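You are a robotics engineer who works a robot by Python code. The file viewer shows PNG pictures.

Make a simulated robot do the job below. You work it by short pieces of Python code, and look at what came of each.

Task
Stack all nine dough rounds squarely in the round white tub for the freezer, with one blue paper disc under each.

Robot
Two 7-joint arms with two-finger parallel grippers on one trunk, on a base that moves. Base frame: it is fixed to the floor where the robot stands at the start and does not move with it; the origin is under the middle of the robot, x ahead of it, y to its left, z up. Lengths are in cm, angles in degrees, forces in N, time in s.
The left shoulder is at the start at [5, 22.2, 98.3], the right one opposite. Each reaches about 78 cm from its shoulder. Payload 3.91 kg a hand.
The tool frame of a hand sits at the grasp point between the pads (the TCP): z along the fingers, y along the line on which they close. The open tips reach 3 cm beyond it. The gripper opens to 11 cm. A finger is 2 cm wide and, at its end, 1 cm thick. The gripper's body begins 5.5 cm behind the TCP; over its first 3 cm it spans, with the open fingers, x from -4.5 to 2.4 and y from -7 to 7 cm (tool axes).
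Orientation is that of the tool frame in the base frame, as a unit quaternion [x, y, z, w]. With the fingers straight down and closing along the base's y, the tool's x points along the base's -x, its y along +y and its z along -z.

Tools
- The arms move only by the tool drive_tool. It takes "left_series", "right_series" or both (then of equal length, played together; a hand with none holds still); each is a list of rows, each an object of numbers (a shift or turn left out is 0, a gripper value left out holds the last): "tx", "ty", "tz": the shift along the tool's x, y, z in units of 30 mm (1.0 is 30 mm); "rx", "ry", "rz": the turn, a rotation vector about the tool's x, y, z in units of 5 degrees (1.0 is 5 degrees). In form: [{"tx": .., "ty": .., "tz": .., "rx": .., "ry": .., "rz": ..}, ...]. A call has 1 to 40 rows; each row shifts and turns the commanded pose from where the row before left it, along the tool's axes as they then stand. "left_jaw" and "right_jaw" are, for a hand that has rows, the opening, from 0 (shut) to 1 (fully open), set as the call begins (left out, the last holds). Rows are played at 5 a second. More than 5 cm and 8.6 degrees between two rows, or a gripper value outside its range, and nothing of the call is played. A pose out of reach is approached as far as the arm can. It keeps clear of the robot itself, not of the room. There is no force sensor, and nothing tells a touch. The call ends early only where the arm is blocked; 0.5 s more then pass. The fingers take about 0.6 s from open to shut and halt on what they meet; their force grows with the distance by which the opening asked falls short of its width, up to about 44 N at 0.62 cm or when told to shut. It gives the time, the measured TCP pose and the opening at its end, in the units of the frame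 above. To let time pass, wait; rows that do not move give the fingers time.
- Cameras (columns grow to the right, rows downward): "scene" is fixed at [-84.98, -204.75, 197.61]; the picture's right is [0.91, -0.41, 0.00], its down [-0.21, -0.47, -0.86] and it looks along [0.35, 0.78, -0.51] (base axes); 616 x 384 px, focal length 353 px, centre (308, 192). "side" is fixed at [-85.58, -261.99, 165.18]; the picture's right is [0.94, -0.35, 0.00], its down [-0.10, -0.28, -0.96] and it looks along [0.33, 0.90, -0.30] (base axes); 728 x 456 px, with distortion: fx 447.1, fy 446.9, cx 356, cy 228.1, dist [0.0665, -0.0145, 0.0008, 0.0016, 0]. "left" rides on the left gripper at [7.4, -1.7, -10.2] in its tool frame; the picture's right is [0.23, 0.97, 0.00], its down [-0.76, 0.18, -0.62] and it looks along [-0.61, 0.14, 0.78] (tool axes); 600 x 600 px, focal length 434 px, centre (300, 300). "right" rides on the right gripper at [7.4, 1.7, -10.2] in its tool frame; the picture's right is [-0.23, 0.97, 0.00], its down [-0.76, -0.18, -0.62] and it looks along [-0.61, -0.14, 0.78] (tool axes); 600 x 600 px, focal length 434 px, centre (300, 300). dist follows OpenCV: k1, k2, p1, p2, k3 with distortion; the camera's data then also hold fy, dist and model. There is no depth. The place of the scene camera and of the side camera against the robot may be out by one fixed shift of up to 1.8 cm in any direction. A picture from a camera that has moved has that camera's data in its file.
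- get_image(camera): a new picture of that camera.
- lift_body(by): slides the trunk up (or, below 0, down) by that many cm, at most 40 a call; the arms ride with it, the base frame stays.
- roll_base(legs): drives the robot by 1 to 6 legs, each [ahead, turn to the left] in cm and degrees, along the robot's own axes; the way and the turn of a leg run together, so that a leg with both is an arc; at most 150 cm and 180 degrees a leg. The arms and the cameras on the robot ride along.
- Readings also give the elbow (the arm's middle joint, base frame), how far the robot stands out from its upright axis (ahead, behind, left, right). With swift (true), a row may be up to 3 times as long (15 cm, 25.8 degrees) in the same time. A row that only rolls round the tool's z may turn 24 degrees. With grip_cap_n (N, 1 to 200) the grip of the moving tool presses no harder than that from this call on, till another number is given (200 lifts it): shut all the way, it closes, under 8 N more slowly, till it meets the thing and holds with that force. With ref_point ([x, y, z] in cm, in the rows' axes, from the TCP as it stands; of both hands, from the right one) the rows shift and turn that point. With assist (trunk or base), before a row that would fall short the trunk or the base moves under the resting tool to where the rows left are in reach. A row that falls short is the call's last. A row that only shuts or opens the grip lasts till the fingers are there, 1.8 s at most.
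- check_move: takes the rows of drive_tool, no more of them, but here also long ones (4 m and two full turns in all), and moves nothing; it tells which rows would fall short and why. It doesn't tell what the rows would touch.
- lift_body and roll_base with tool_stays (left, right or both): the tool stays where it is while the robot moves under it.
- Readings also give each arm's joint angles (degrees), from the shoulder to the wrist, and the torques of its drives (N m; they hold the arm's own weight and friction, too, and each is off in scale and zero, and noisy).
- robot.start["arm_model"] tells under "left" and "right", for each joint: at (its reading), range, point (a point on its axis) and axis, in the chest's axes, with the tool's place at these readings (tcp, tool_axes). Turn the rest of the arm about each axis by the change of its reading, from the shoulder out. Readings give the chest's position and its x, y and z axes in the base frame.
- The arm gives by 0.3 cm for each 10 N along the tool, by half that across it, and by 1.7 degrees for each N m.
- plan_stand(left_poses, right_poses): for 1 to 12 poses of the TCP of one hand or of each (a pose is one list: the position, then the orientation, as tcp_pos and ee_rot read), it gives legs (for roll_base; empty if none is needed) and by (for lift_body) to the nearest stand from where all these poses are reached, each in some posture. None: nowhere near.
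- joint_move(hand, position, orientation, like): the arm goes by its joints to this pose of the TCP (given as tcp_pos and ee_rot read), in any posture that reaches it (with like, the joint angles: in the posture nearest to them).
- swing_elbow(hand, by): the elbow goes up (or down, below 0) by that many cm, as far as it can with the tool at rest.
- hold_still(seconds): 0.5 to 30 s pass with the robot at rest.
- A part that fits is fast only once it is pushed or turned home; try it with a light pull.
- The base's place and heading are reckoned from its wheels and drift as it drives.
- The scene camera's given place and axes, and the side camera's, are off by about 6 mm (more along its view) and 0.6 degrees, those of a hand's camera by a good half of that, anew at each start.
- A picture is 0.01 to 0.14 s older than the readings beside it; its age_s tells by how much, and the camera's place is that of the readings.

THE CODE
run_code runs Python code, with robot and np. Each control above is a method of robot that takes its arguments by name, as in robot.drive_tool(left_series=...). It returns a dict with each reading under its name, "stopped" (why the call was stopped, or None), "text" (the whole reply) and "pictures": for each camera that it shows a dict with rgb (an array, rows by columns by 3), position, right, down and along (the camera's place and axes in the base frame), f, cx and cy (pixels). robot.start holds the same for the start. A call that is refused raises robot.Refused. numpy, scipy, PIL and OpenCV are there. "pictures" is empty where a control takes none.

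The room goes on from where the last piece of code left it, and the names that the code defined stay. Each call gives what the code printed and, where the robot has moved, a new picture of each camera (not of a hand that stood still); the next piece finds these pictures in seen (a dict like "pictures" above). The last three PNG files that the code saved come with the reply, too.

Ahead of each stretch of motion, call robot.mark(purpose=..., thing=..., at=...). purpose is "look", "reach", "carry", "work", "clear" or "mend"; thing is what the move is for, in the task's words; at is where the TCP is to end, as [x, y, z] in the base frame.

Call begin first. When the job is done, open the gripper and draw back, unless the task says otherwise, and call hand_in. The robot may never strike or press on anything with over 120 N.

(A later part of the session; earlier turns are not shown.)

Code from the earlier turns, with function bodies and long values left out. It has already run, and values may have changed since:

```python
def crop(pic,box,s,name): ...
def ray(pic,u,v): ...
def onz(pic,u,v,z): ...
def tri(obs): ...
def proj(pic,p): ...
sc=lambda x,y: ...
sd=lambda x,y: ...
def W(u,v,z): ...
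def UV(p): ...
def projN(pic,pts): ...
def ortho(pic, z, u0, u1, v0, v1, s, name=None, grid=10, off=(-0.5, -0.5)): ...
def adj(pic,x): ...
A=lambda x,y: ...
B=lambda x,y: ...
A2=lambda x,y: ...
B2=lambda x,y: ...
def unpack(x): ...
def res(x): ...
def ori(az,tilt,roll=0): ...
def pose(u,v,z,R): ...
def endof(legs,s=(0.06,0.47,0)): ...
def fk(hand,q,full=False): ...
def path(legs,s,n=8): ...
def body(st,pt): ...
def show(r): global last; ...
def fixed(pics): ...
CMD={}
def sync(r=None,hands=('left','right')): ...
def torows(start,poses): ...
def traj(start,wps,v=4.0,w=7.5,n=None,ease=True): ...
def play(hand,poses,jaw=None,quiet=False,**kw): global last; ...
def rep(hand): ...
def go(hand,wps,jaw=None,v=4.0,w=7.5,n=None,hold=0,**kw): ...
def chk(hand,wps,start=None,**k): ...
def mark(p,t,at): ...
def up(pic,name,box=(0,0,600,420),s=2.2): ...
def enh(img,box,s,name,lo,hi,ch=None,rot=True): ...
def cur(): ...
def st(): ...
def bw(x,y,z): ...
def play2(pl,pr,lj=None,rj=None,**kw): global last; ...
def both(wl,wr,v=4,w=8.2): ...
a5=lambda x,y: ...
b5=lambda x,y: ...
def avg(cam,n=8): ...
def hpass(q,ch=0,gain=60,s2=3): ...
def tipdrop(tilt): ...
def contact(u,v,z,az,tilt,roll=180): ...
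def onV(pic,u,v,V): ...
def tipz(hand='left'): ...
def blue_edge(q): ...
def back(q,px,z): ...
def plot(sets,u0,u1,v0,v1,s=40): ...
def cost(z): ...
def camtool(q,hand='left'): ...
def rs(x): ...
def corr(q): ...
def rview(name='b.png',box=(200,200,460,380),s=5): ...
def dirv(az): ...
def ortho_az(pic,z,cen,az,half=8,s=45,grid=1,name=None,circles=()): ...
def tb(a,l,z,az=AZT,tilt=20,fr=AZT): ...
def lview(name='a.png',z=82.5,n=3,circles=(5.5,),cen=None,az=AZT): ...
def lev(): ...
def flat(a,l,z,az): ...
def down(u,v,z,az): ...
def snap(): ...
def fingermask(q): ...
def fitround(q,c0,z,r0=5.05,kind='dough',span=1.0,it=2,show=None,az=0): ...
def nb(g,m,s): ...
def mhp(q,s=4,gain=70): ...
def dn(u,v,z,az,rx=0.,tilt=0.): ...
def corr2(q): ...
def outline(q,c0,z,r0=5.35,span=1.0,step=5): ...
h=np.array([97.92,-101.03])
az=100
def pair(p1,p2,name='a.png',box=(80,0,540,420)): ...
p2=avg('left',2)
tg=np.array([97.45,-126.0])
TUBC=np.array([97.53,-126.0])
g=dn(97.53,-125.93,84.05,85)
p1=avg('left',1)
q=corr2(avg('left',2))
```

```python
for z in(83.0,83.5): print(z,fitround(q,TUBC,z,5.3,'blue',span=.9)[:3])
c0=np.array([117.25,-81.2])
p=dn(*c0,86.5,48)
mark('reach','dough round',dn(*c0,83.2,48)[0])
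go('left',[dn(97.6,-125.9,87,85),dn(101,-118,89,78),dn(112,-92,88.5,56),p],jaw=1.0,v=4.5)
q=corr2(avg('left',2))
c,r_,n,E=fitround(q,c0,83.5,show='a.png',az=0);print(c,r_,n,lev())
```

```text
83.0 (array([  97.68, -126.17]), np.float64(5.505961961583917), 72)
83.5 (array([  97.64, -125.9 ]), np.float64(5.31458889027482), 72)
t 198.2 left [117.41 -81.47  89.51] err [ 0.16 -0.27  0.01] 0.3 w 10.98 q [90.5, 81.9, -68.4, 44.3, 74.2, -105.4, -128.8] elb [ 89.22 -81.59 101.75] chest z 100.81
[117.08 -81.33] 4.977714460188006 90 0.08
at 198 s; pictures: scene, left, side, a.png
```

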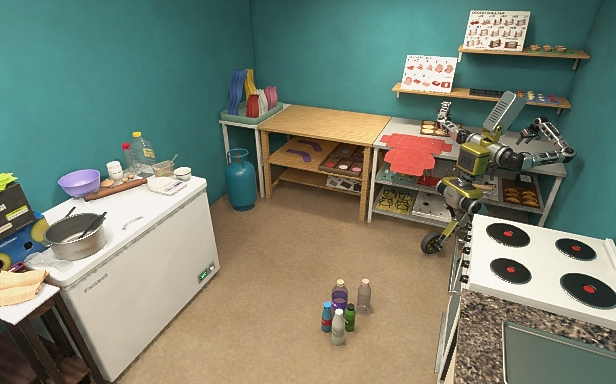

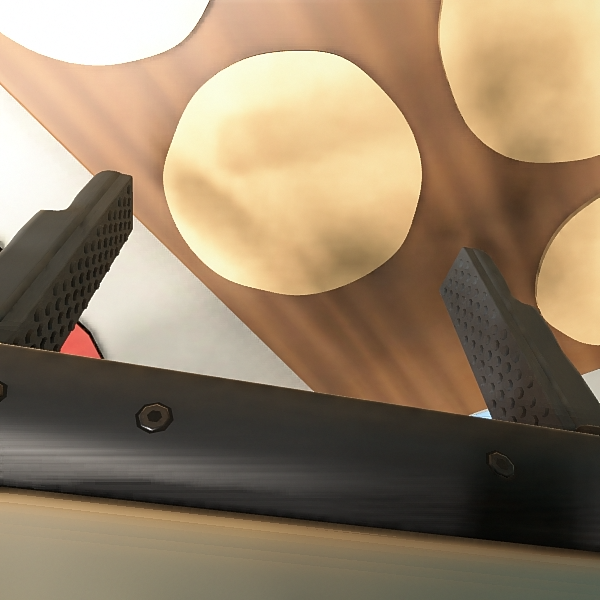

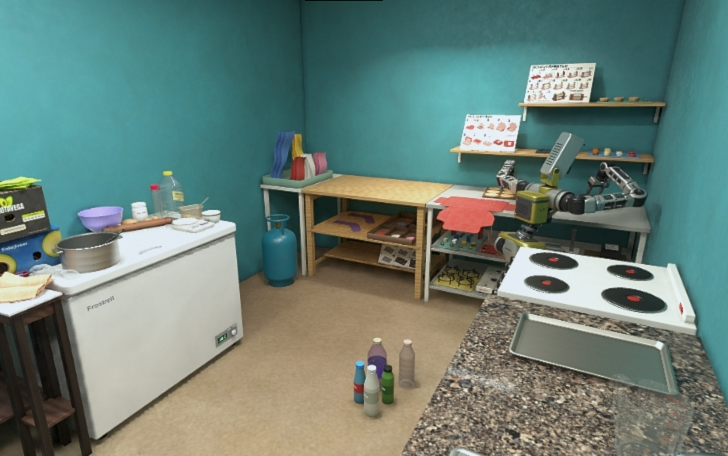

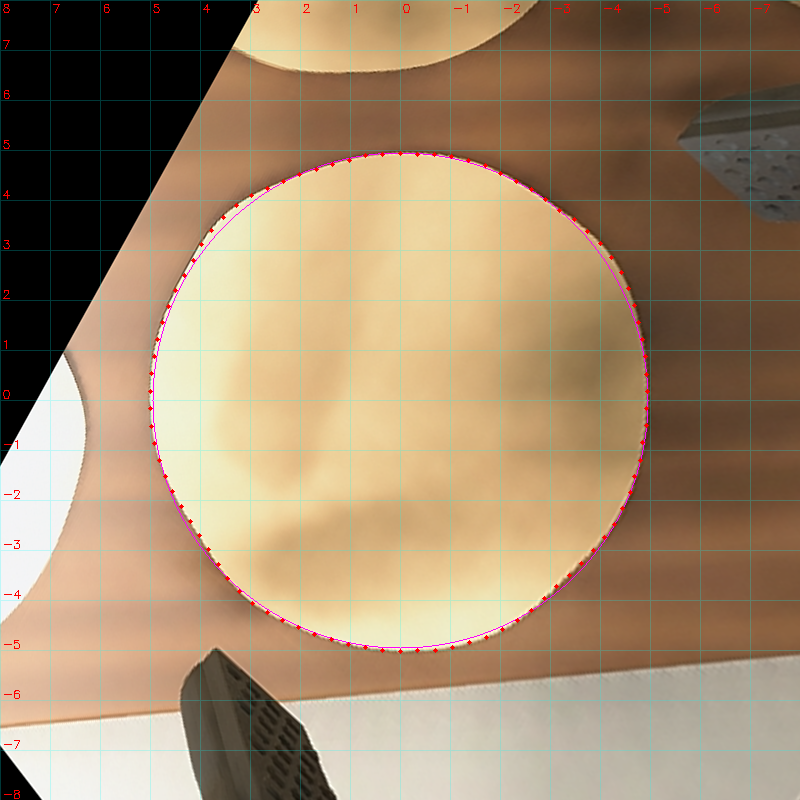

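```python
def errL(): return UV(np.array(last['left_tcp_pos'])-CMD['left'][0])
h=c-errL()[:2]*.8;az=48
g=dn(*h,83.2,az)
go('left',[dn(*h,84.3,az),g],v=1.6);print(lev())
go('left',[g],jaw=0.62,quiet=True)
p1=avg('left',1)
go('left',[g],jaw=0.18,hold=1)
p2=avg('left',1);pair(p1,p2)
```

```text
t 199.2 left [117.12 -81.33  86.43] err [ 0.17 -0.21  0.23] 0.2 w 10.98 q [83.6, 85.1, -70.5, 48.6, 80.9, -99.5, -126.4] elb [ 88.63 -80.44 101.05] chest z 100.82
0.08
t 205.9 left [117.1  -81.34  86.43] err [ 0.15 -0.22  0.23] 0.1 w 1.91 q [83.6, 85.3, -70.5, 48.9, 80.9, -99.4, -126.3] elb [ 88.46 -80.5  100.94] chest z 100.81
at 206 s; pictures: scene, left, side, a.png
```

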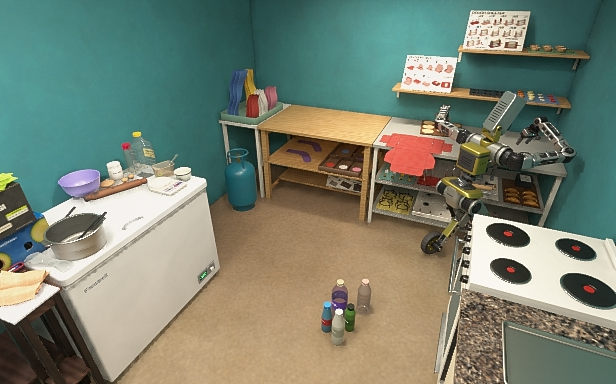

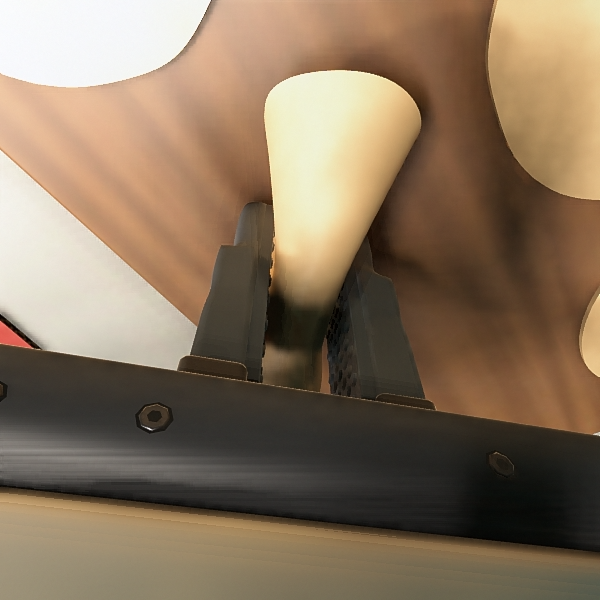

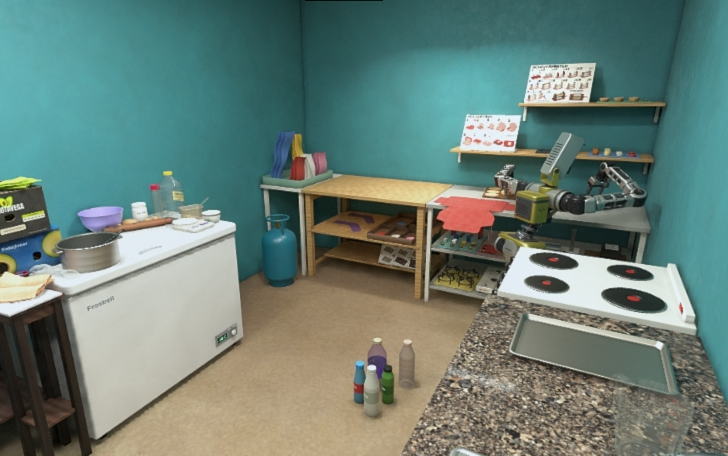

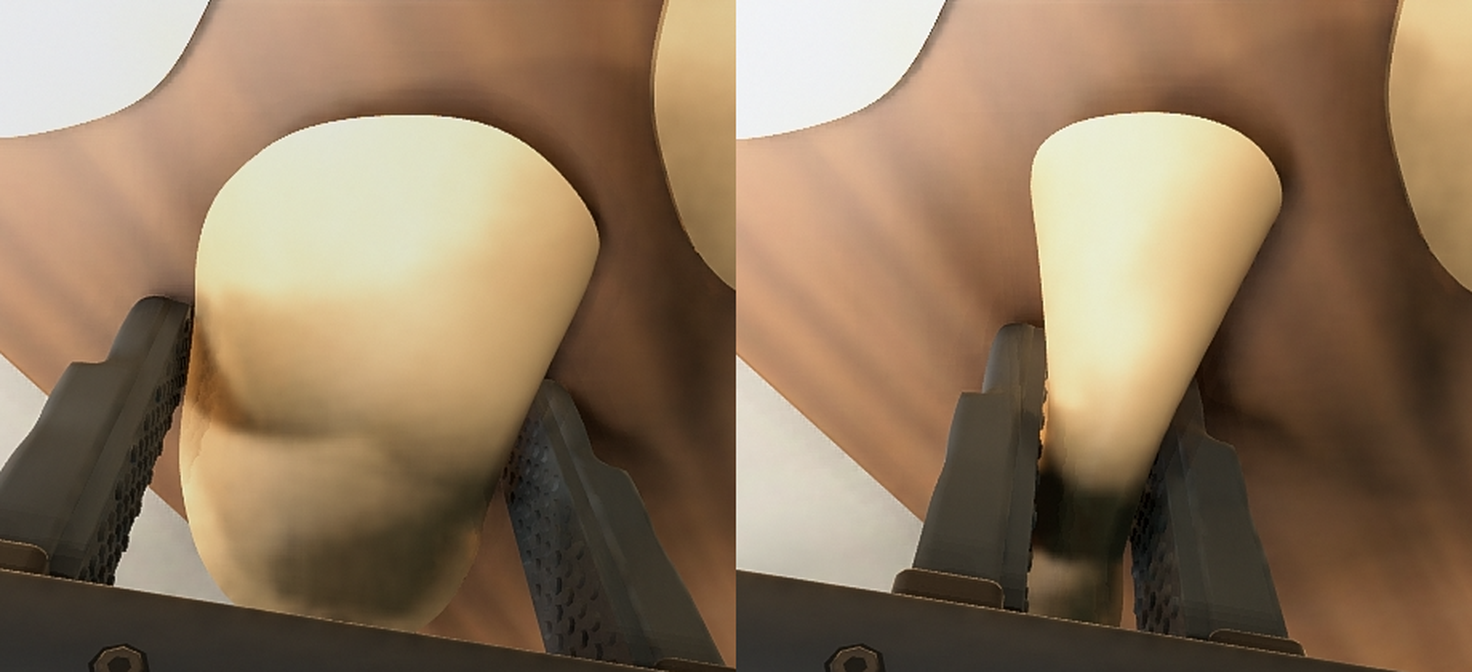

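```python
tg=TUBC+np.array([-.05,.08])
mark('carry','dough round',dn(*tg,84.1,40)[0])
go('left',[dn(*h,85,48),dn(115,-85,88,47),dn(100,-120.5,88.2,41),dn(*tg,86.3,40)],v=3.2)
p1=corr2(avg('left',1))
up(avg('right',1),'b.png',(215,190,375,320),7)
```

```text
t 210.0 left [  97.6  -125.88   89.59] err [0.12 0.04 0.29] 0.3 w 1.89 q [90.7, 48.2, -76.0, 93.8, 91.5, -104.6, -51.1] elb [ 95.04 -98.48 101.48] chest z 100.56
at 210 s; pictures: scene, left, side, b.png
```

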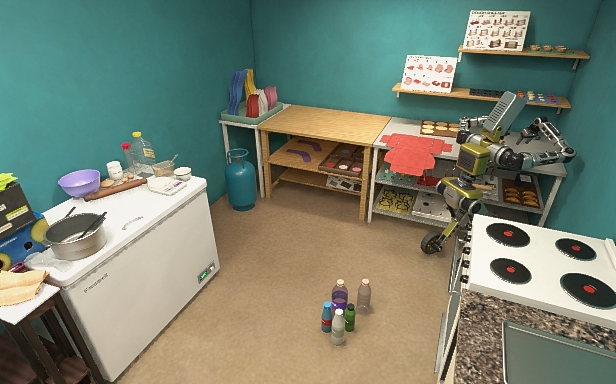

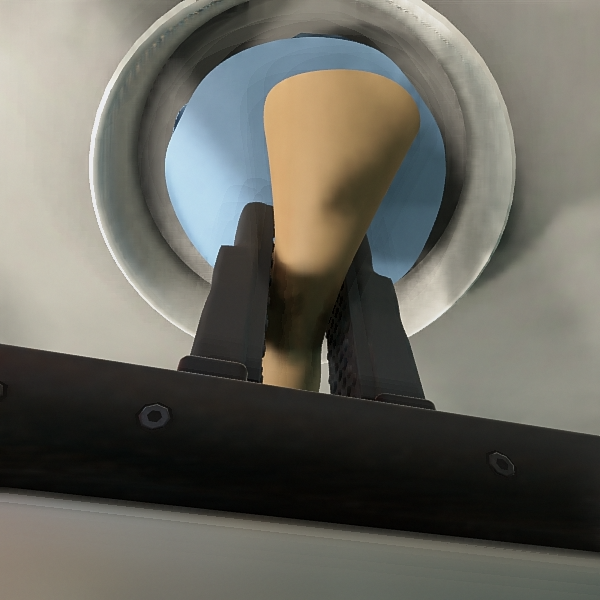

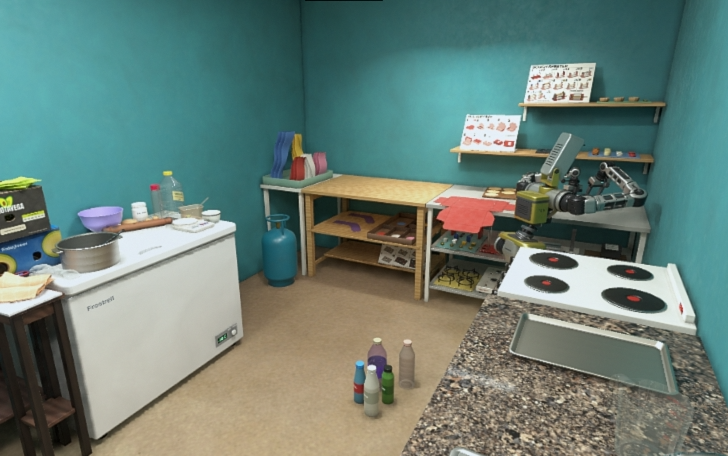

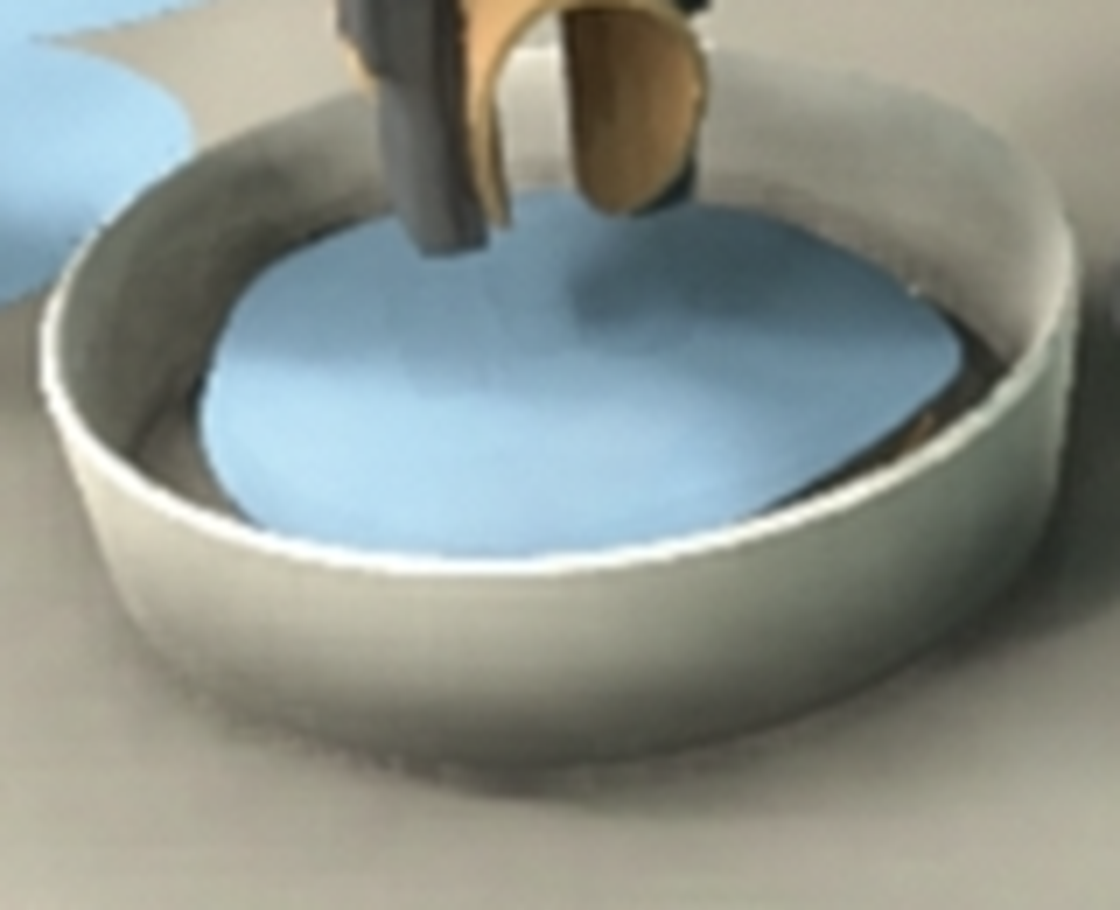

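```python
g=dn(*(TUBC-errL()[:2]*.8),83.9,40)
go('left',[g],v=1.5,quiet=True)
go('left',[g],jaw=0.85,hold=1)
q=corr2(avg('left',2))
print(fitround(q,TUBC,83.2,show='a.png',az=0)[:3])
up(avg('right',2),'b.png',(215,190,375,320),7)
```

```text
t 211.8 left [  97.59 -126.1    87.03] err [ 0.15 -0.07  0.13] 0.2 w 9.36 q [87.7, 48.8, -76.8, 94.8, 89.6, -101.7, -51.1] elb [ 95.13 -97.66 100.16] chest z 100.56
(array([  97.57, -126.02]), np.float64(5.279137218183468), 43)
at 212 s; pictures: scene, left, side, a.png, b.png
```

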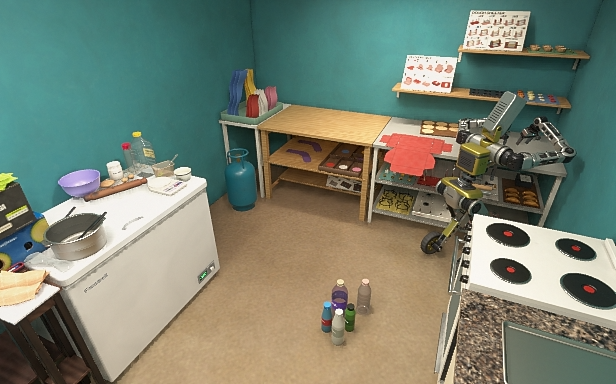

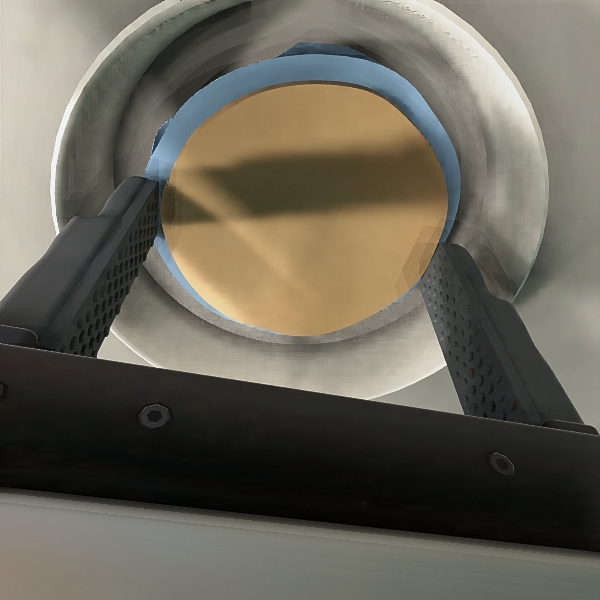

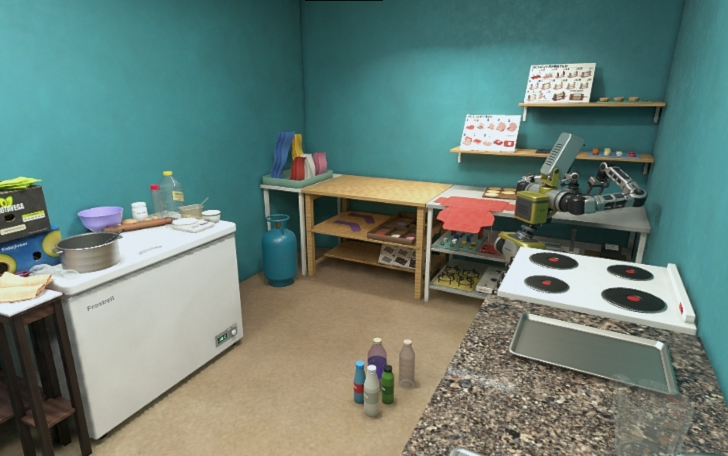

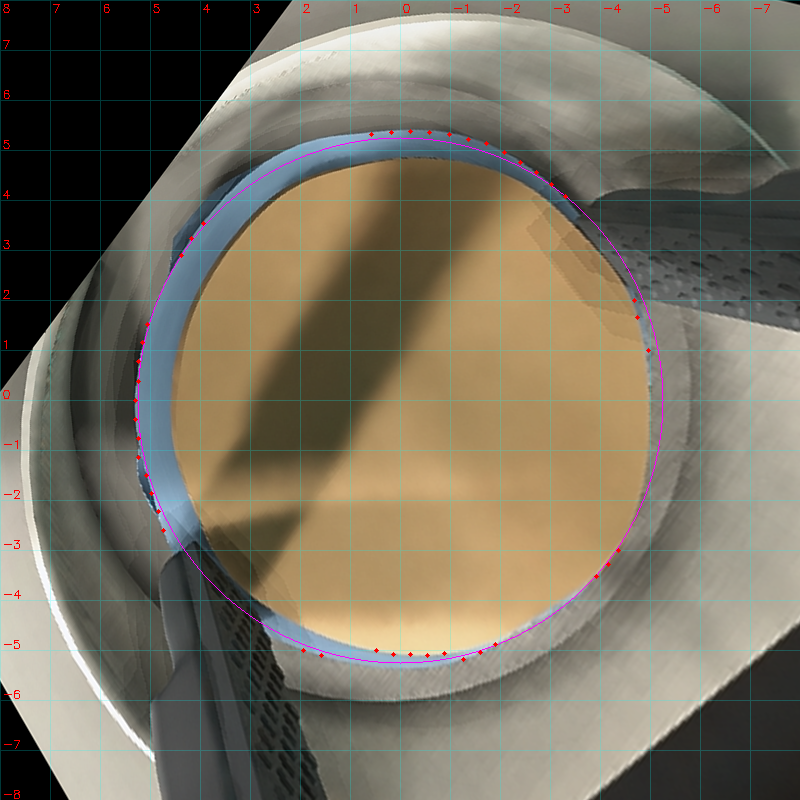

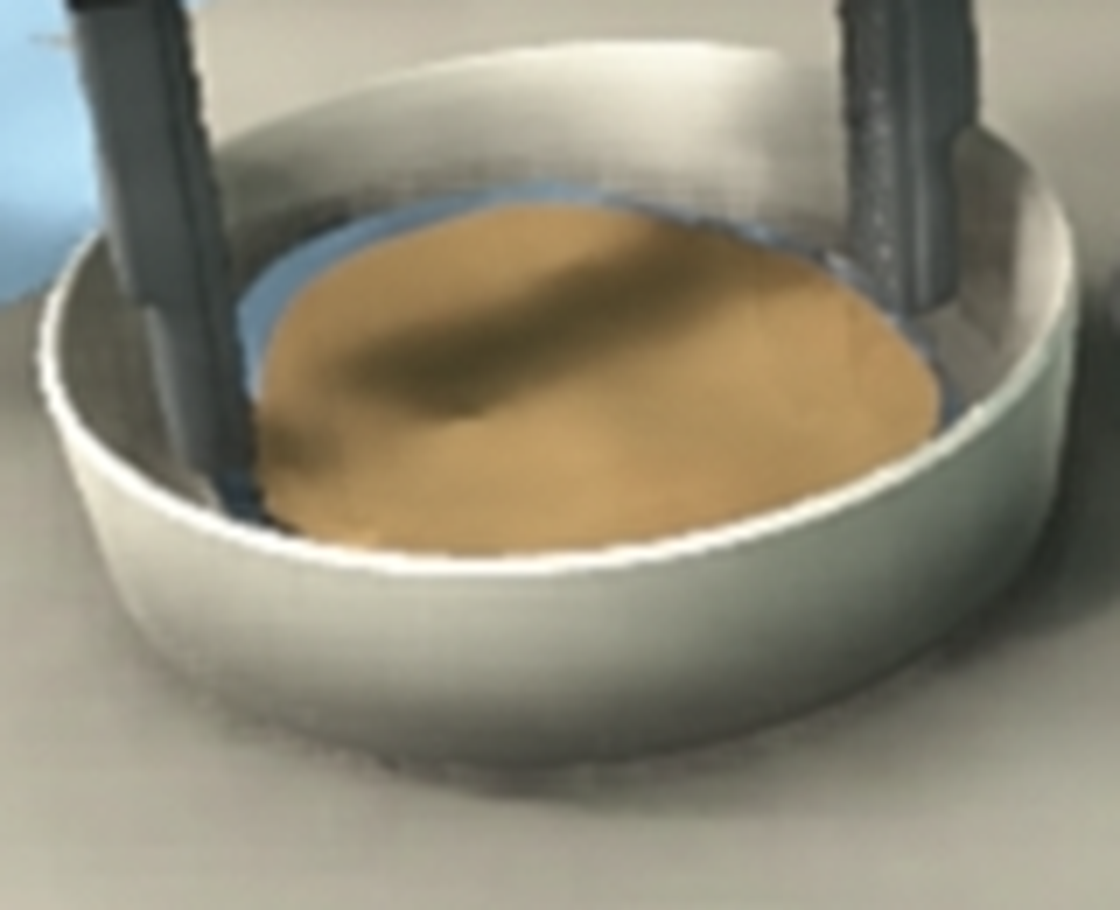

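```python
q=corr2(avg('left',12))
def fitd(q,c0,z,r0=5.0,span=.9,show=None):
    f=q['f32'];g=3*(np.log(f[...,0]+8)-np.log(f[...,2]+8));q2=dict(q)
    return fitround(q,c0,z,r0,'other',span=span,show=show)
c,r_,n,E=fitd(q,TUBC,83.1,show='a.png');print(c,r_,n)
for a in range(0,180,15):
    x=E@dirv(a);print(a,round(x.max()-x.min(),2),end='; ')
qr=avg('right',16)
enh(qr['f32'],(235,235,365,300),10,'b.png',60,200,ch=0)
enh(q['f32'],(140,40,470,350),3,'c.png',100,230,ch=0,rot=False)
```

```text
[  97.42 -126.32] 4.939933960324884 85
0 10.03; 15 10.06; 30 10.0; 45 10.02; 60 9.96; 75 9.78; 90 9.64; 105 9.69; 120 9.78; 135 9.73; 150 9.99; 165 10.0;
at 212 s; pictures: a.png, b.png, c.png
```

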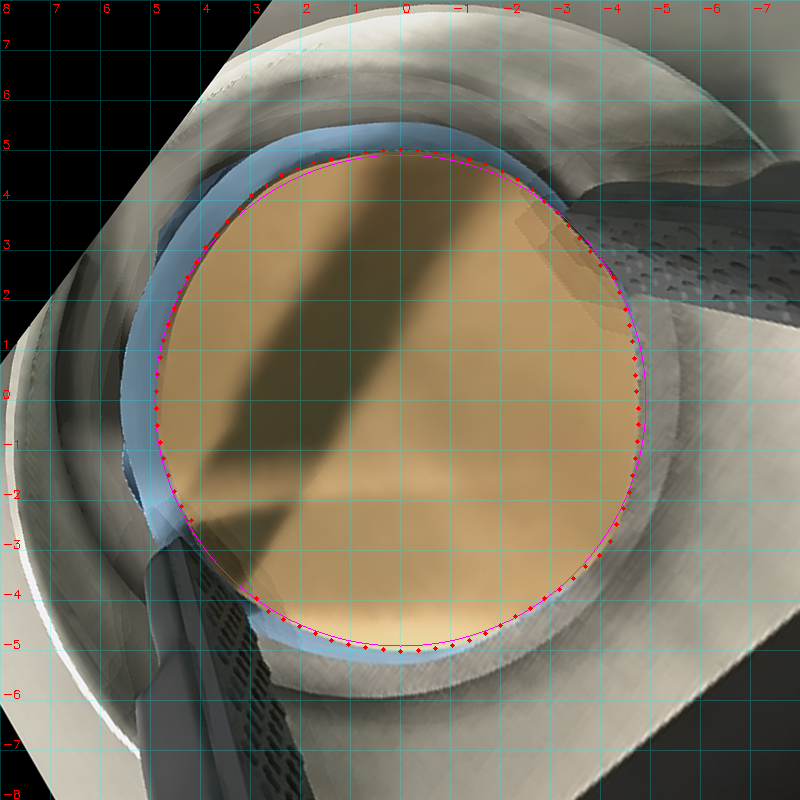

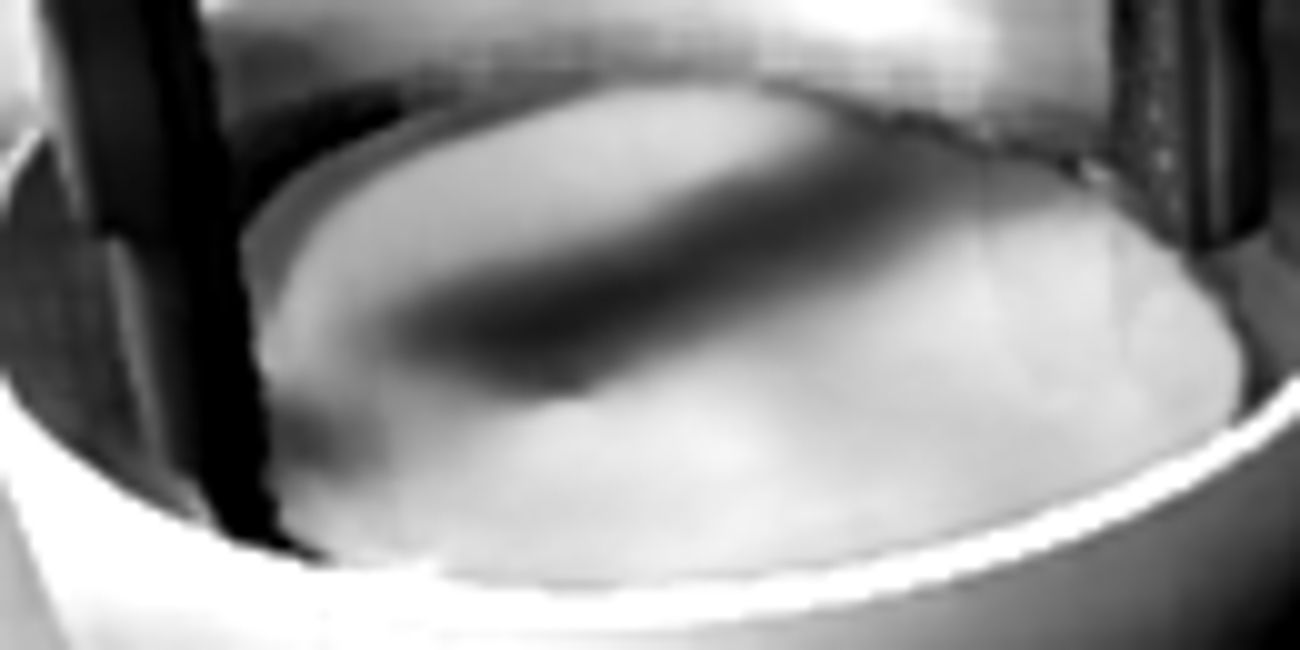

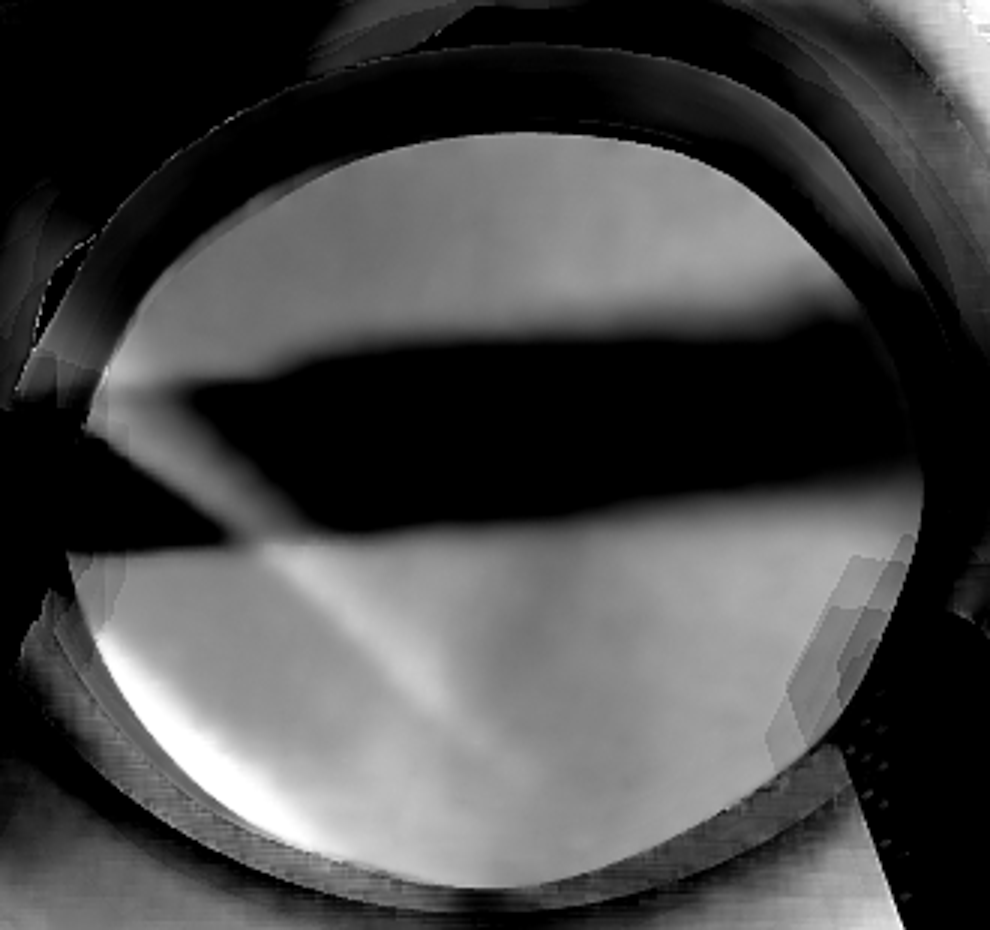

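```python
p=dn(100.5,-109.5,84.8,85)
mark('reach','blue paper disc',dn(99,-109.5,81.85,85)[0])
go('left',[dn(97.5,-126,86.8,42),dn(98.5,-120,87.6,55),dn(100.2,-111.5,86.3,80),p],jaw=0.85,v=3.5,w=8.2)
q=corr2(avg('left',24))
ortho(mhp(q,3),82.1,94,111,-118,-101,60,'a.png',grid=1)
ortho(hpass(q,0,70,2.5),82.1,94,111,-118,-101,60,'b.png',grid=1)
```

```text
t 213.9 left [ 100.64 -109.62   87.85] err [ 0.14 -0.12  0.05] 0.4 w 9.36 q [84.6, 78.5, -72.8, 108.2, 93.1, -101.8, -22.2] elb [ 90.3  -83.08 101.06] chest z 101.07
at 214 s; pictures: scene, left, side, a.png, b.png
```

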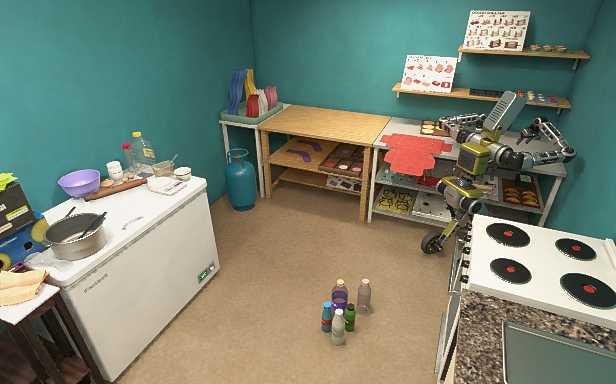

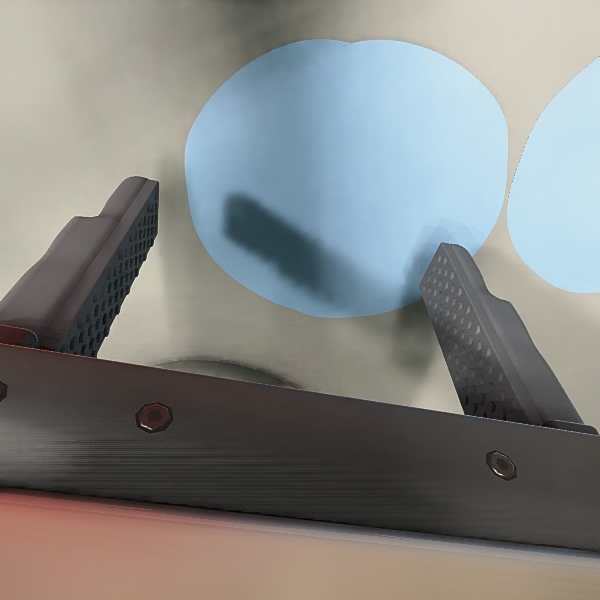

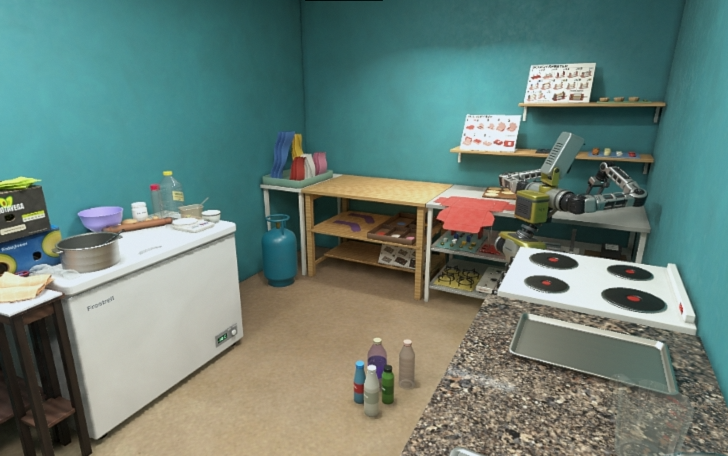

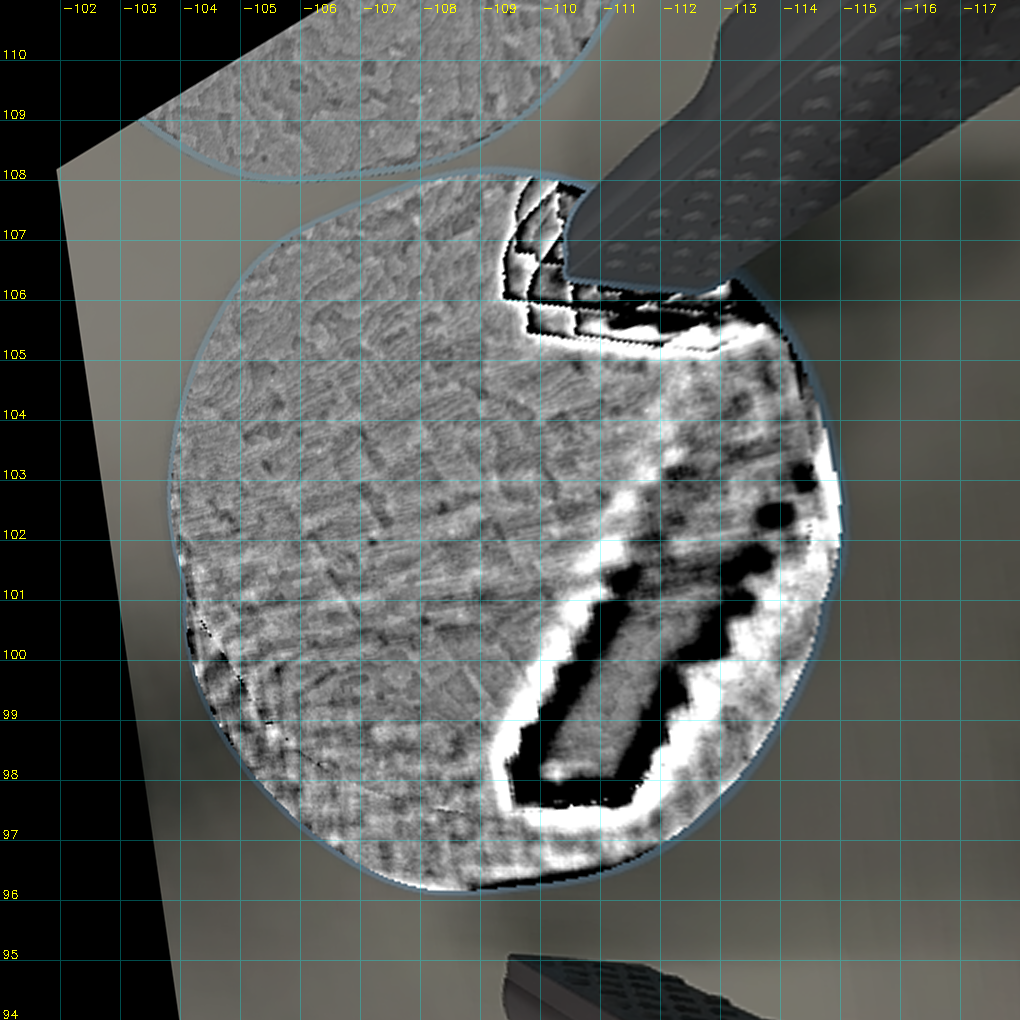

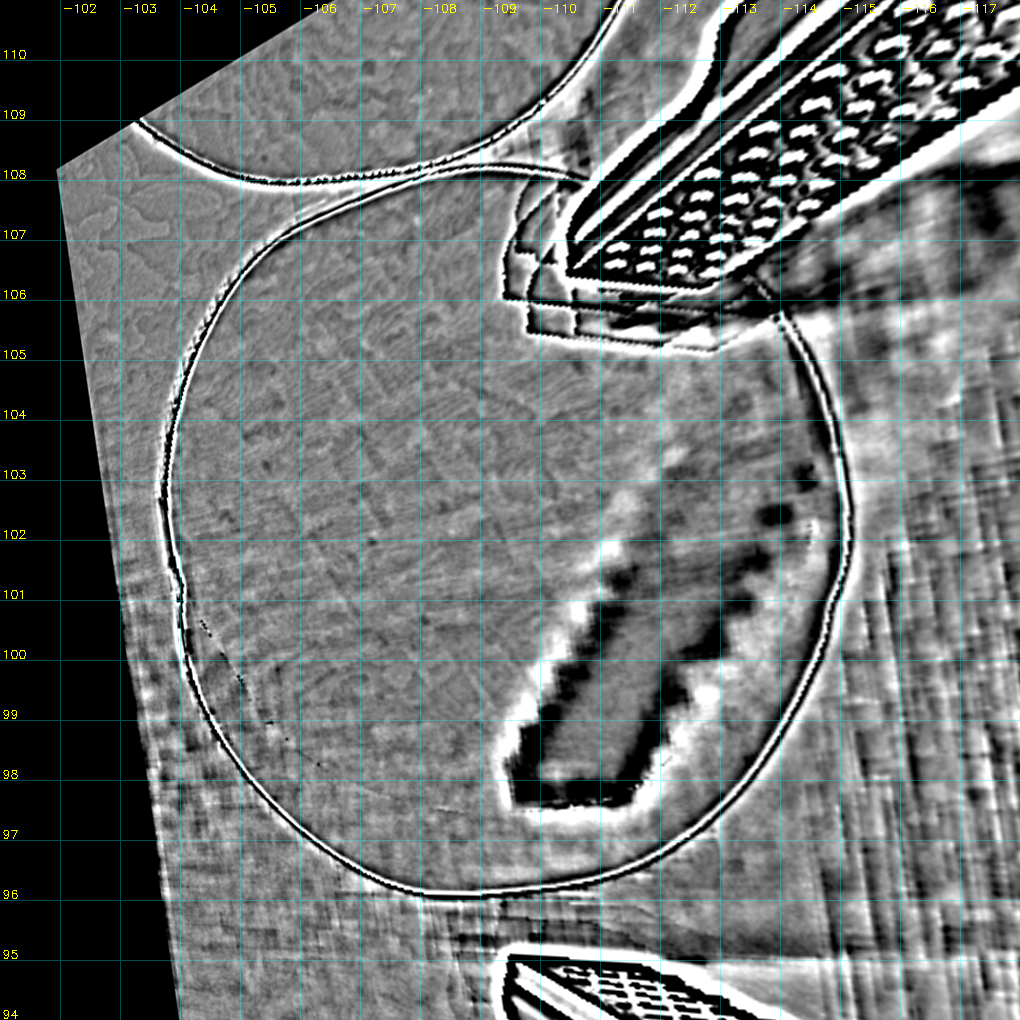

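```python
h=np.array([98.9,-108.95]);az=90
mark('work','blue paper disc',dn(*(h-[4,0]),81.85,az,-.5)[0])
go('left',[dn(*h,82.9,az,-.5),dn(*h,81.83,az,-.5)],jaw=0.32,v=1.2);print(lev())
q=corr2(avg('left',8));ortho(mhp(q,3),82.1,94,102,-115,-103,70,'c.png',grid=1)
```

```text
t 215.1 left [  99.1  -109.03   85.12] err [ 0.23 -0.08  0.29] 0.2 w 3.46 q [81.5, 81.4, -73.7, 113.5, 91.6, -97.7, -15.0] elb [ 89.79 -82.08  99.75] chest z 100.55
0.36
at 215 s; pictures: scene, left, side, c.png
```

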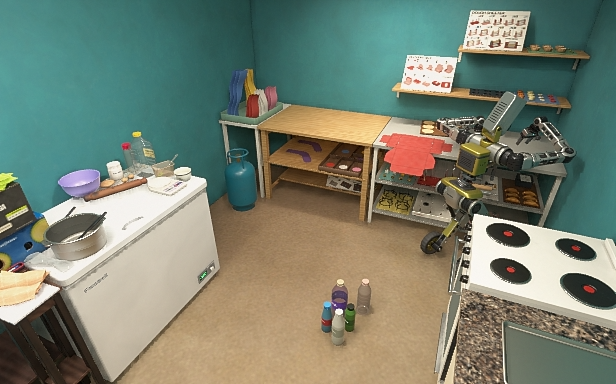

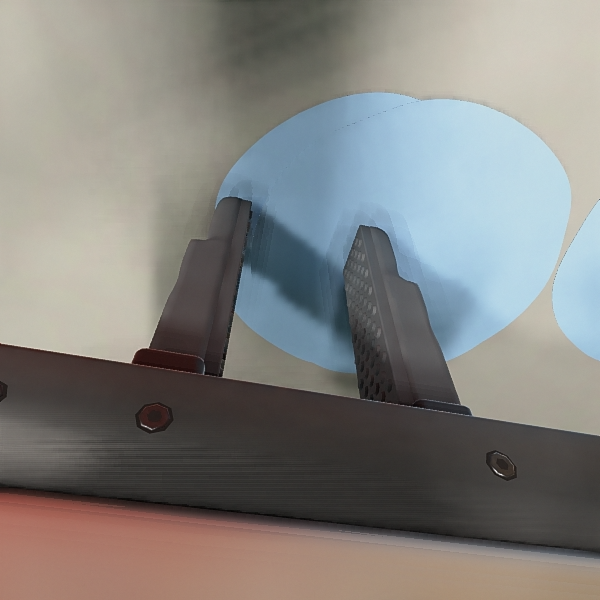

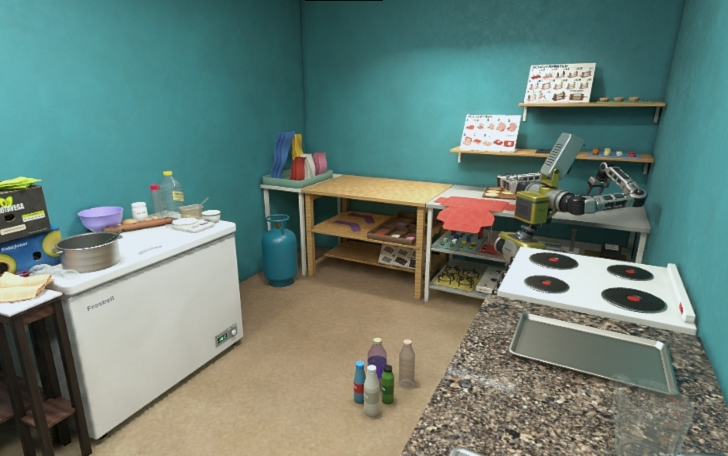

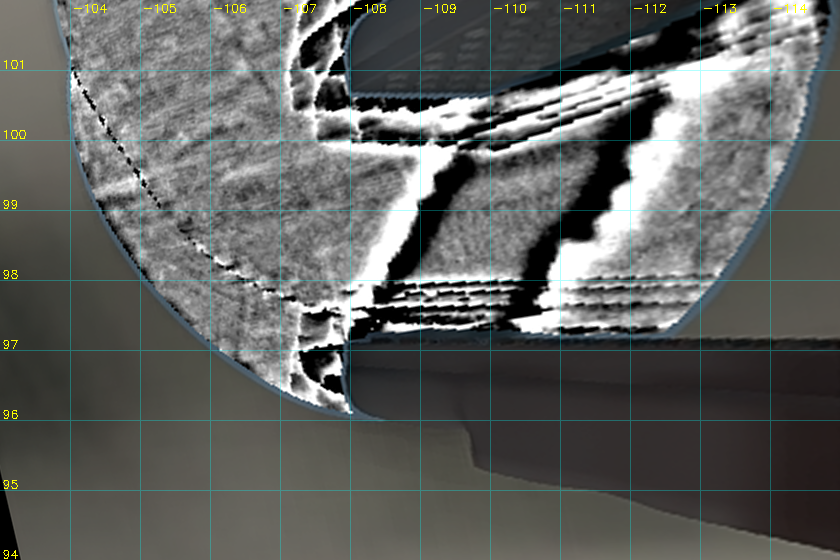

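```python
h2=h-np.array([4.0,0])
go('left',[dn(*h2,81.83,az,-.7)],v=1.4);print(lev())
go('left',[dn(*h2,81.83,az,-.7)],jaw=0.6);print(lev())
q=corr2(avg('left',8));ortho(mhp(q,3),82.1,86,110,-117,-101,40,'a.png',grid=1)
```

```text
t 216.2 left [  95.13 -109.14   85.18] err [ 0.27 -0.19  0.35] 0.1 w 3.46 q [81.1, 83.6, -73.0, 122.8, 93.0, -97.3, -7.8] elb [ 88.87 -81.18 100.2 ] chest z 100.53
0.72
t 216.9 left [  94.97 -109.01   85.15] err [ 0.11 -0.06  0.32] 0.2 w 6.58 q [81.1, 83.7, -72.9, 122.9, 93.2, -97.2, -7.7] elb [ 88.87 -81.18 100.2 ] chest z 100.53
0.56
at 217 s; pictures: scene, left, side, a.png
```

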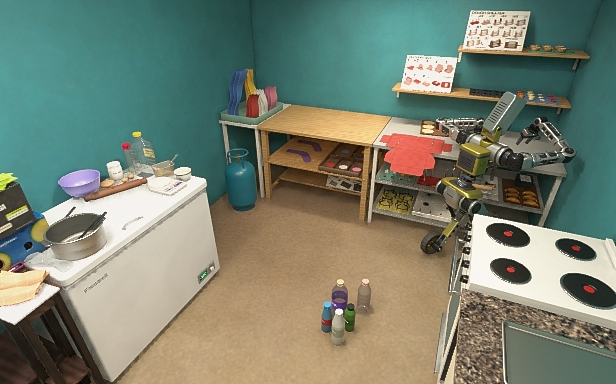

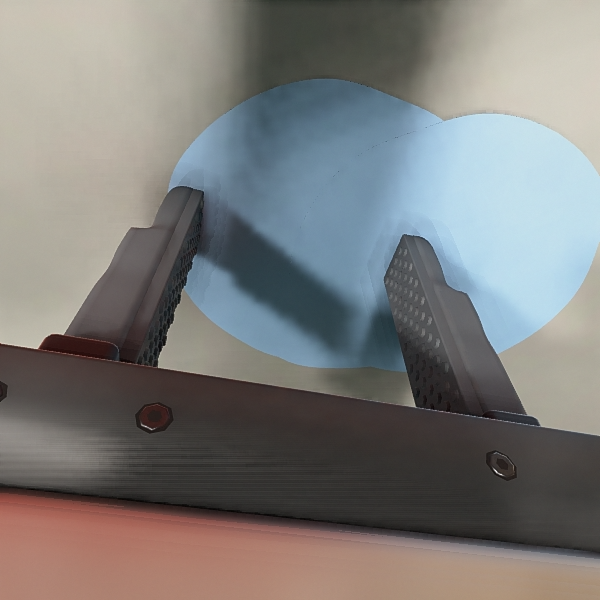

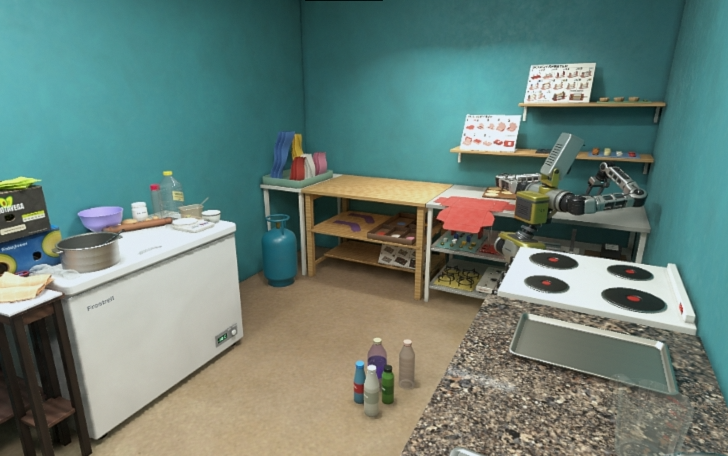

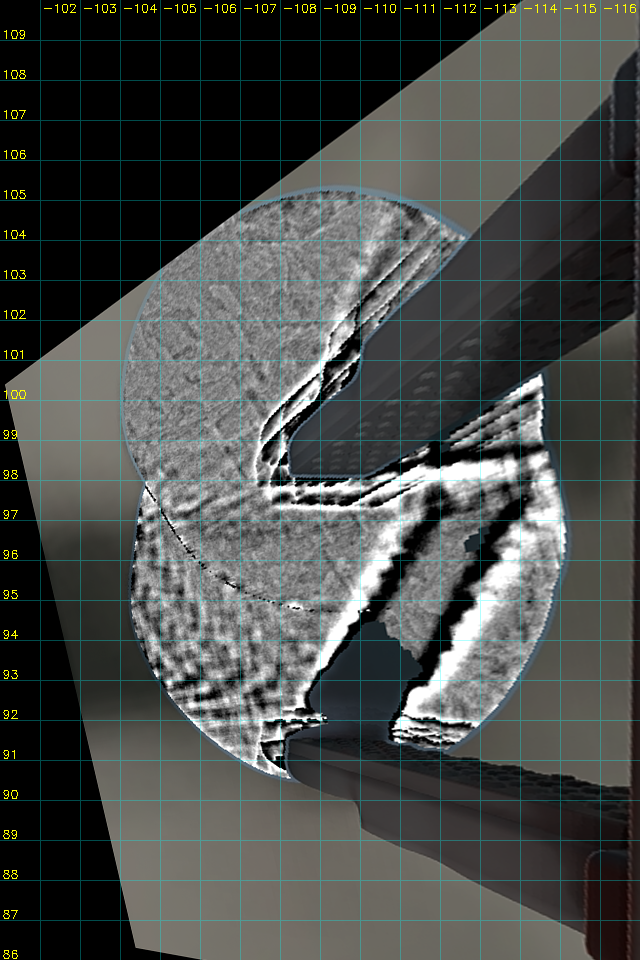

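```python
go('left',[dn(*h2,81.83,az,-.25)],quiet=True)
go('left',[dn(*h2,81.83,az,-.25)],jaw=1.0);print(lev())
q=corr2(avg('left',6));ortho(mhp(q,3),82.1,86,110,-117,-101,35,'b.png',grid=1)
c0=np.array([102.2,-109.4])
mark('reach','blue paper disc',dn(*c0,82,0)[0])
go('left',[dn(95.3,-109,83.5,86),dn(98.5,-109.2,84.5,45),dn(*c0,84.3,0)],v=3,w=8.3);print(lev())
q=corr2(avg('left',10))
c,r_,n,E=fitround(q,c0,82.1,5.35,'blue',span=.7);print(c,r_,n)
ortho(mhp(q,3),82.1,92,111,-118,-101,50,'a.png',grid=1)
```

```text
t 218.2 left [  95.01 -109.04   85.12] err [ 0.12 -0.09  0.29] 0.3 w 10.96 q [81.0, 83.5, -72.9, 122.5, 93.5, -97.3, -7.8] elb [ 89.1  -81.03 100.54] chest z 100.53
0.05
t 221.1 left [ 102.41 -109.53   87.35] err [ 0.21 -0.13  0.05] 0.6 w 10.97 q [82.0, 77.1, -69.8, 104.0, 91.6, -102.6, -110.6] elb [ 90.91 -83.89 100.18] chest z 100.68
-0.06
[ 102.49 -109.31] 5.3850019419805255 65
at 221 s; pictures: scene, left, side, b.png, a.png
```

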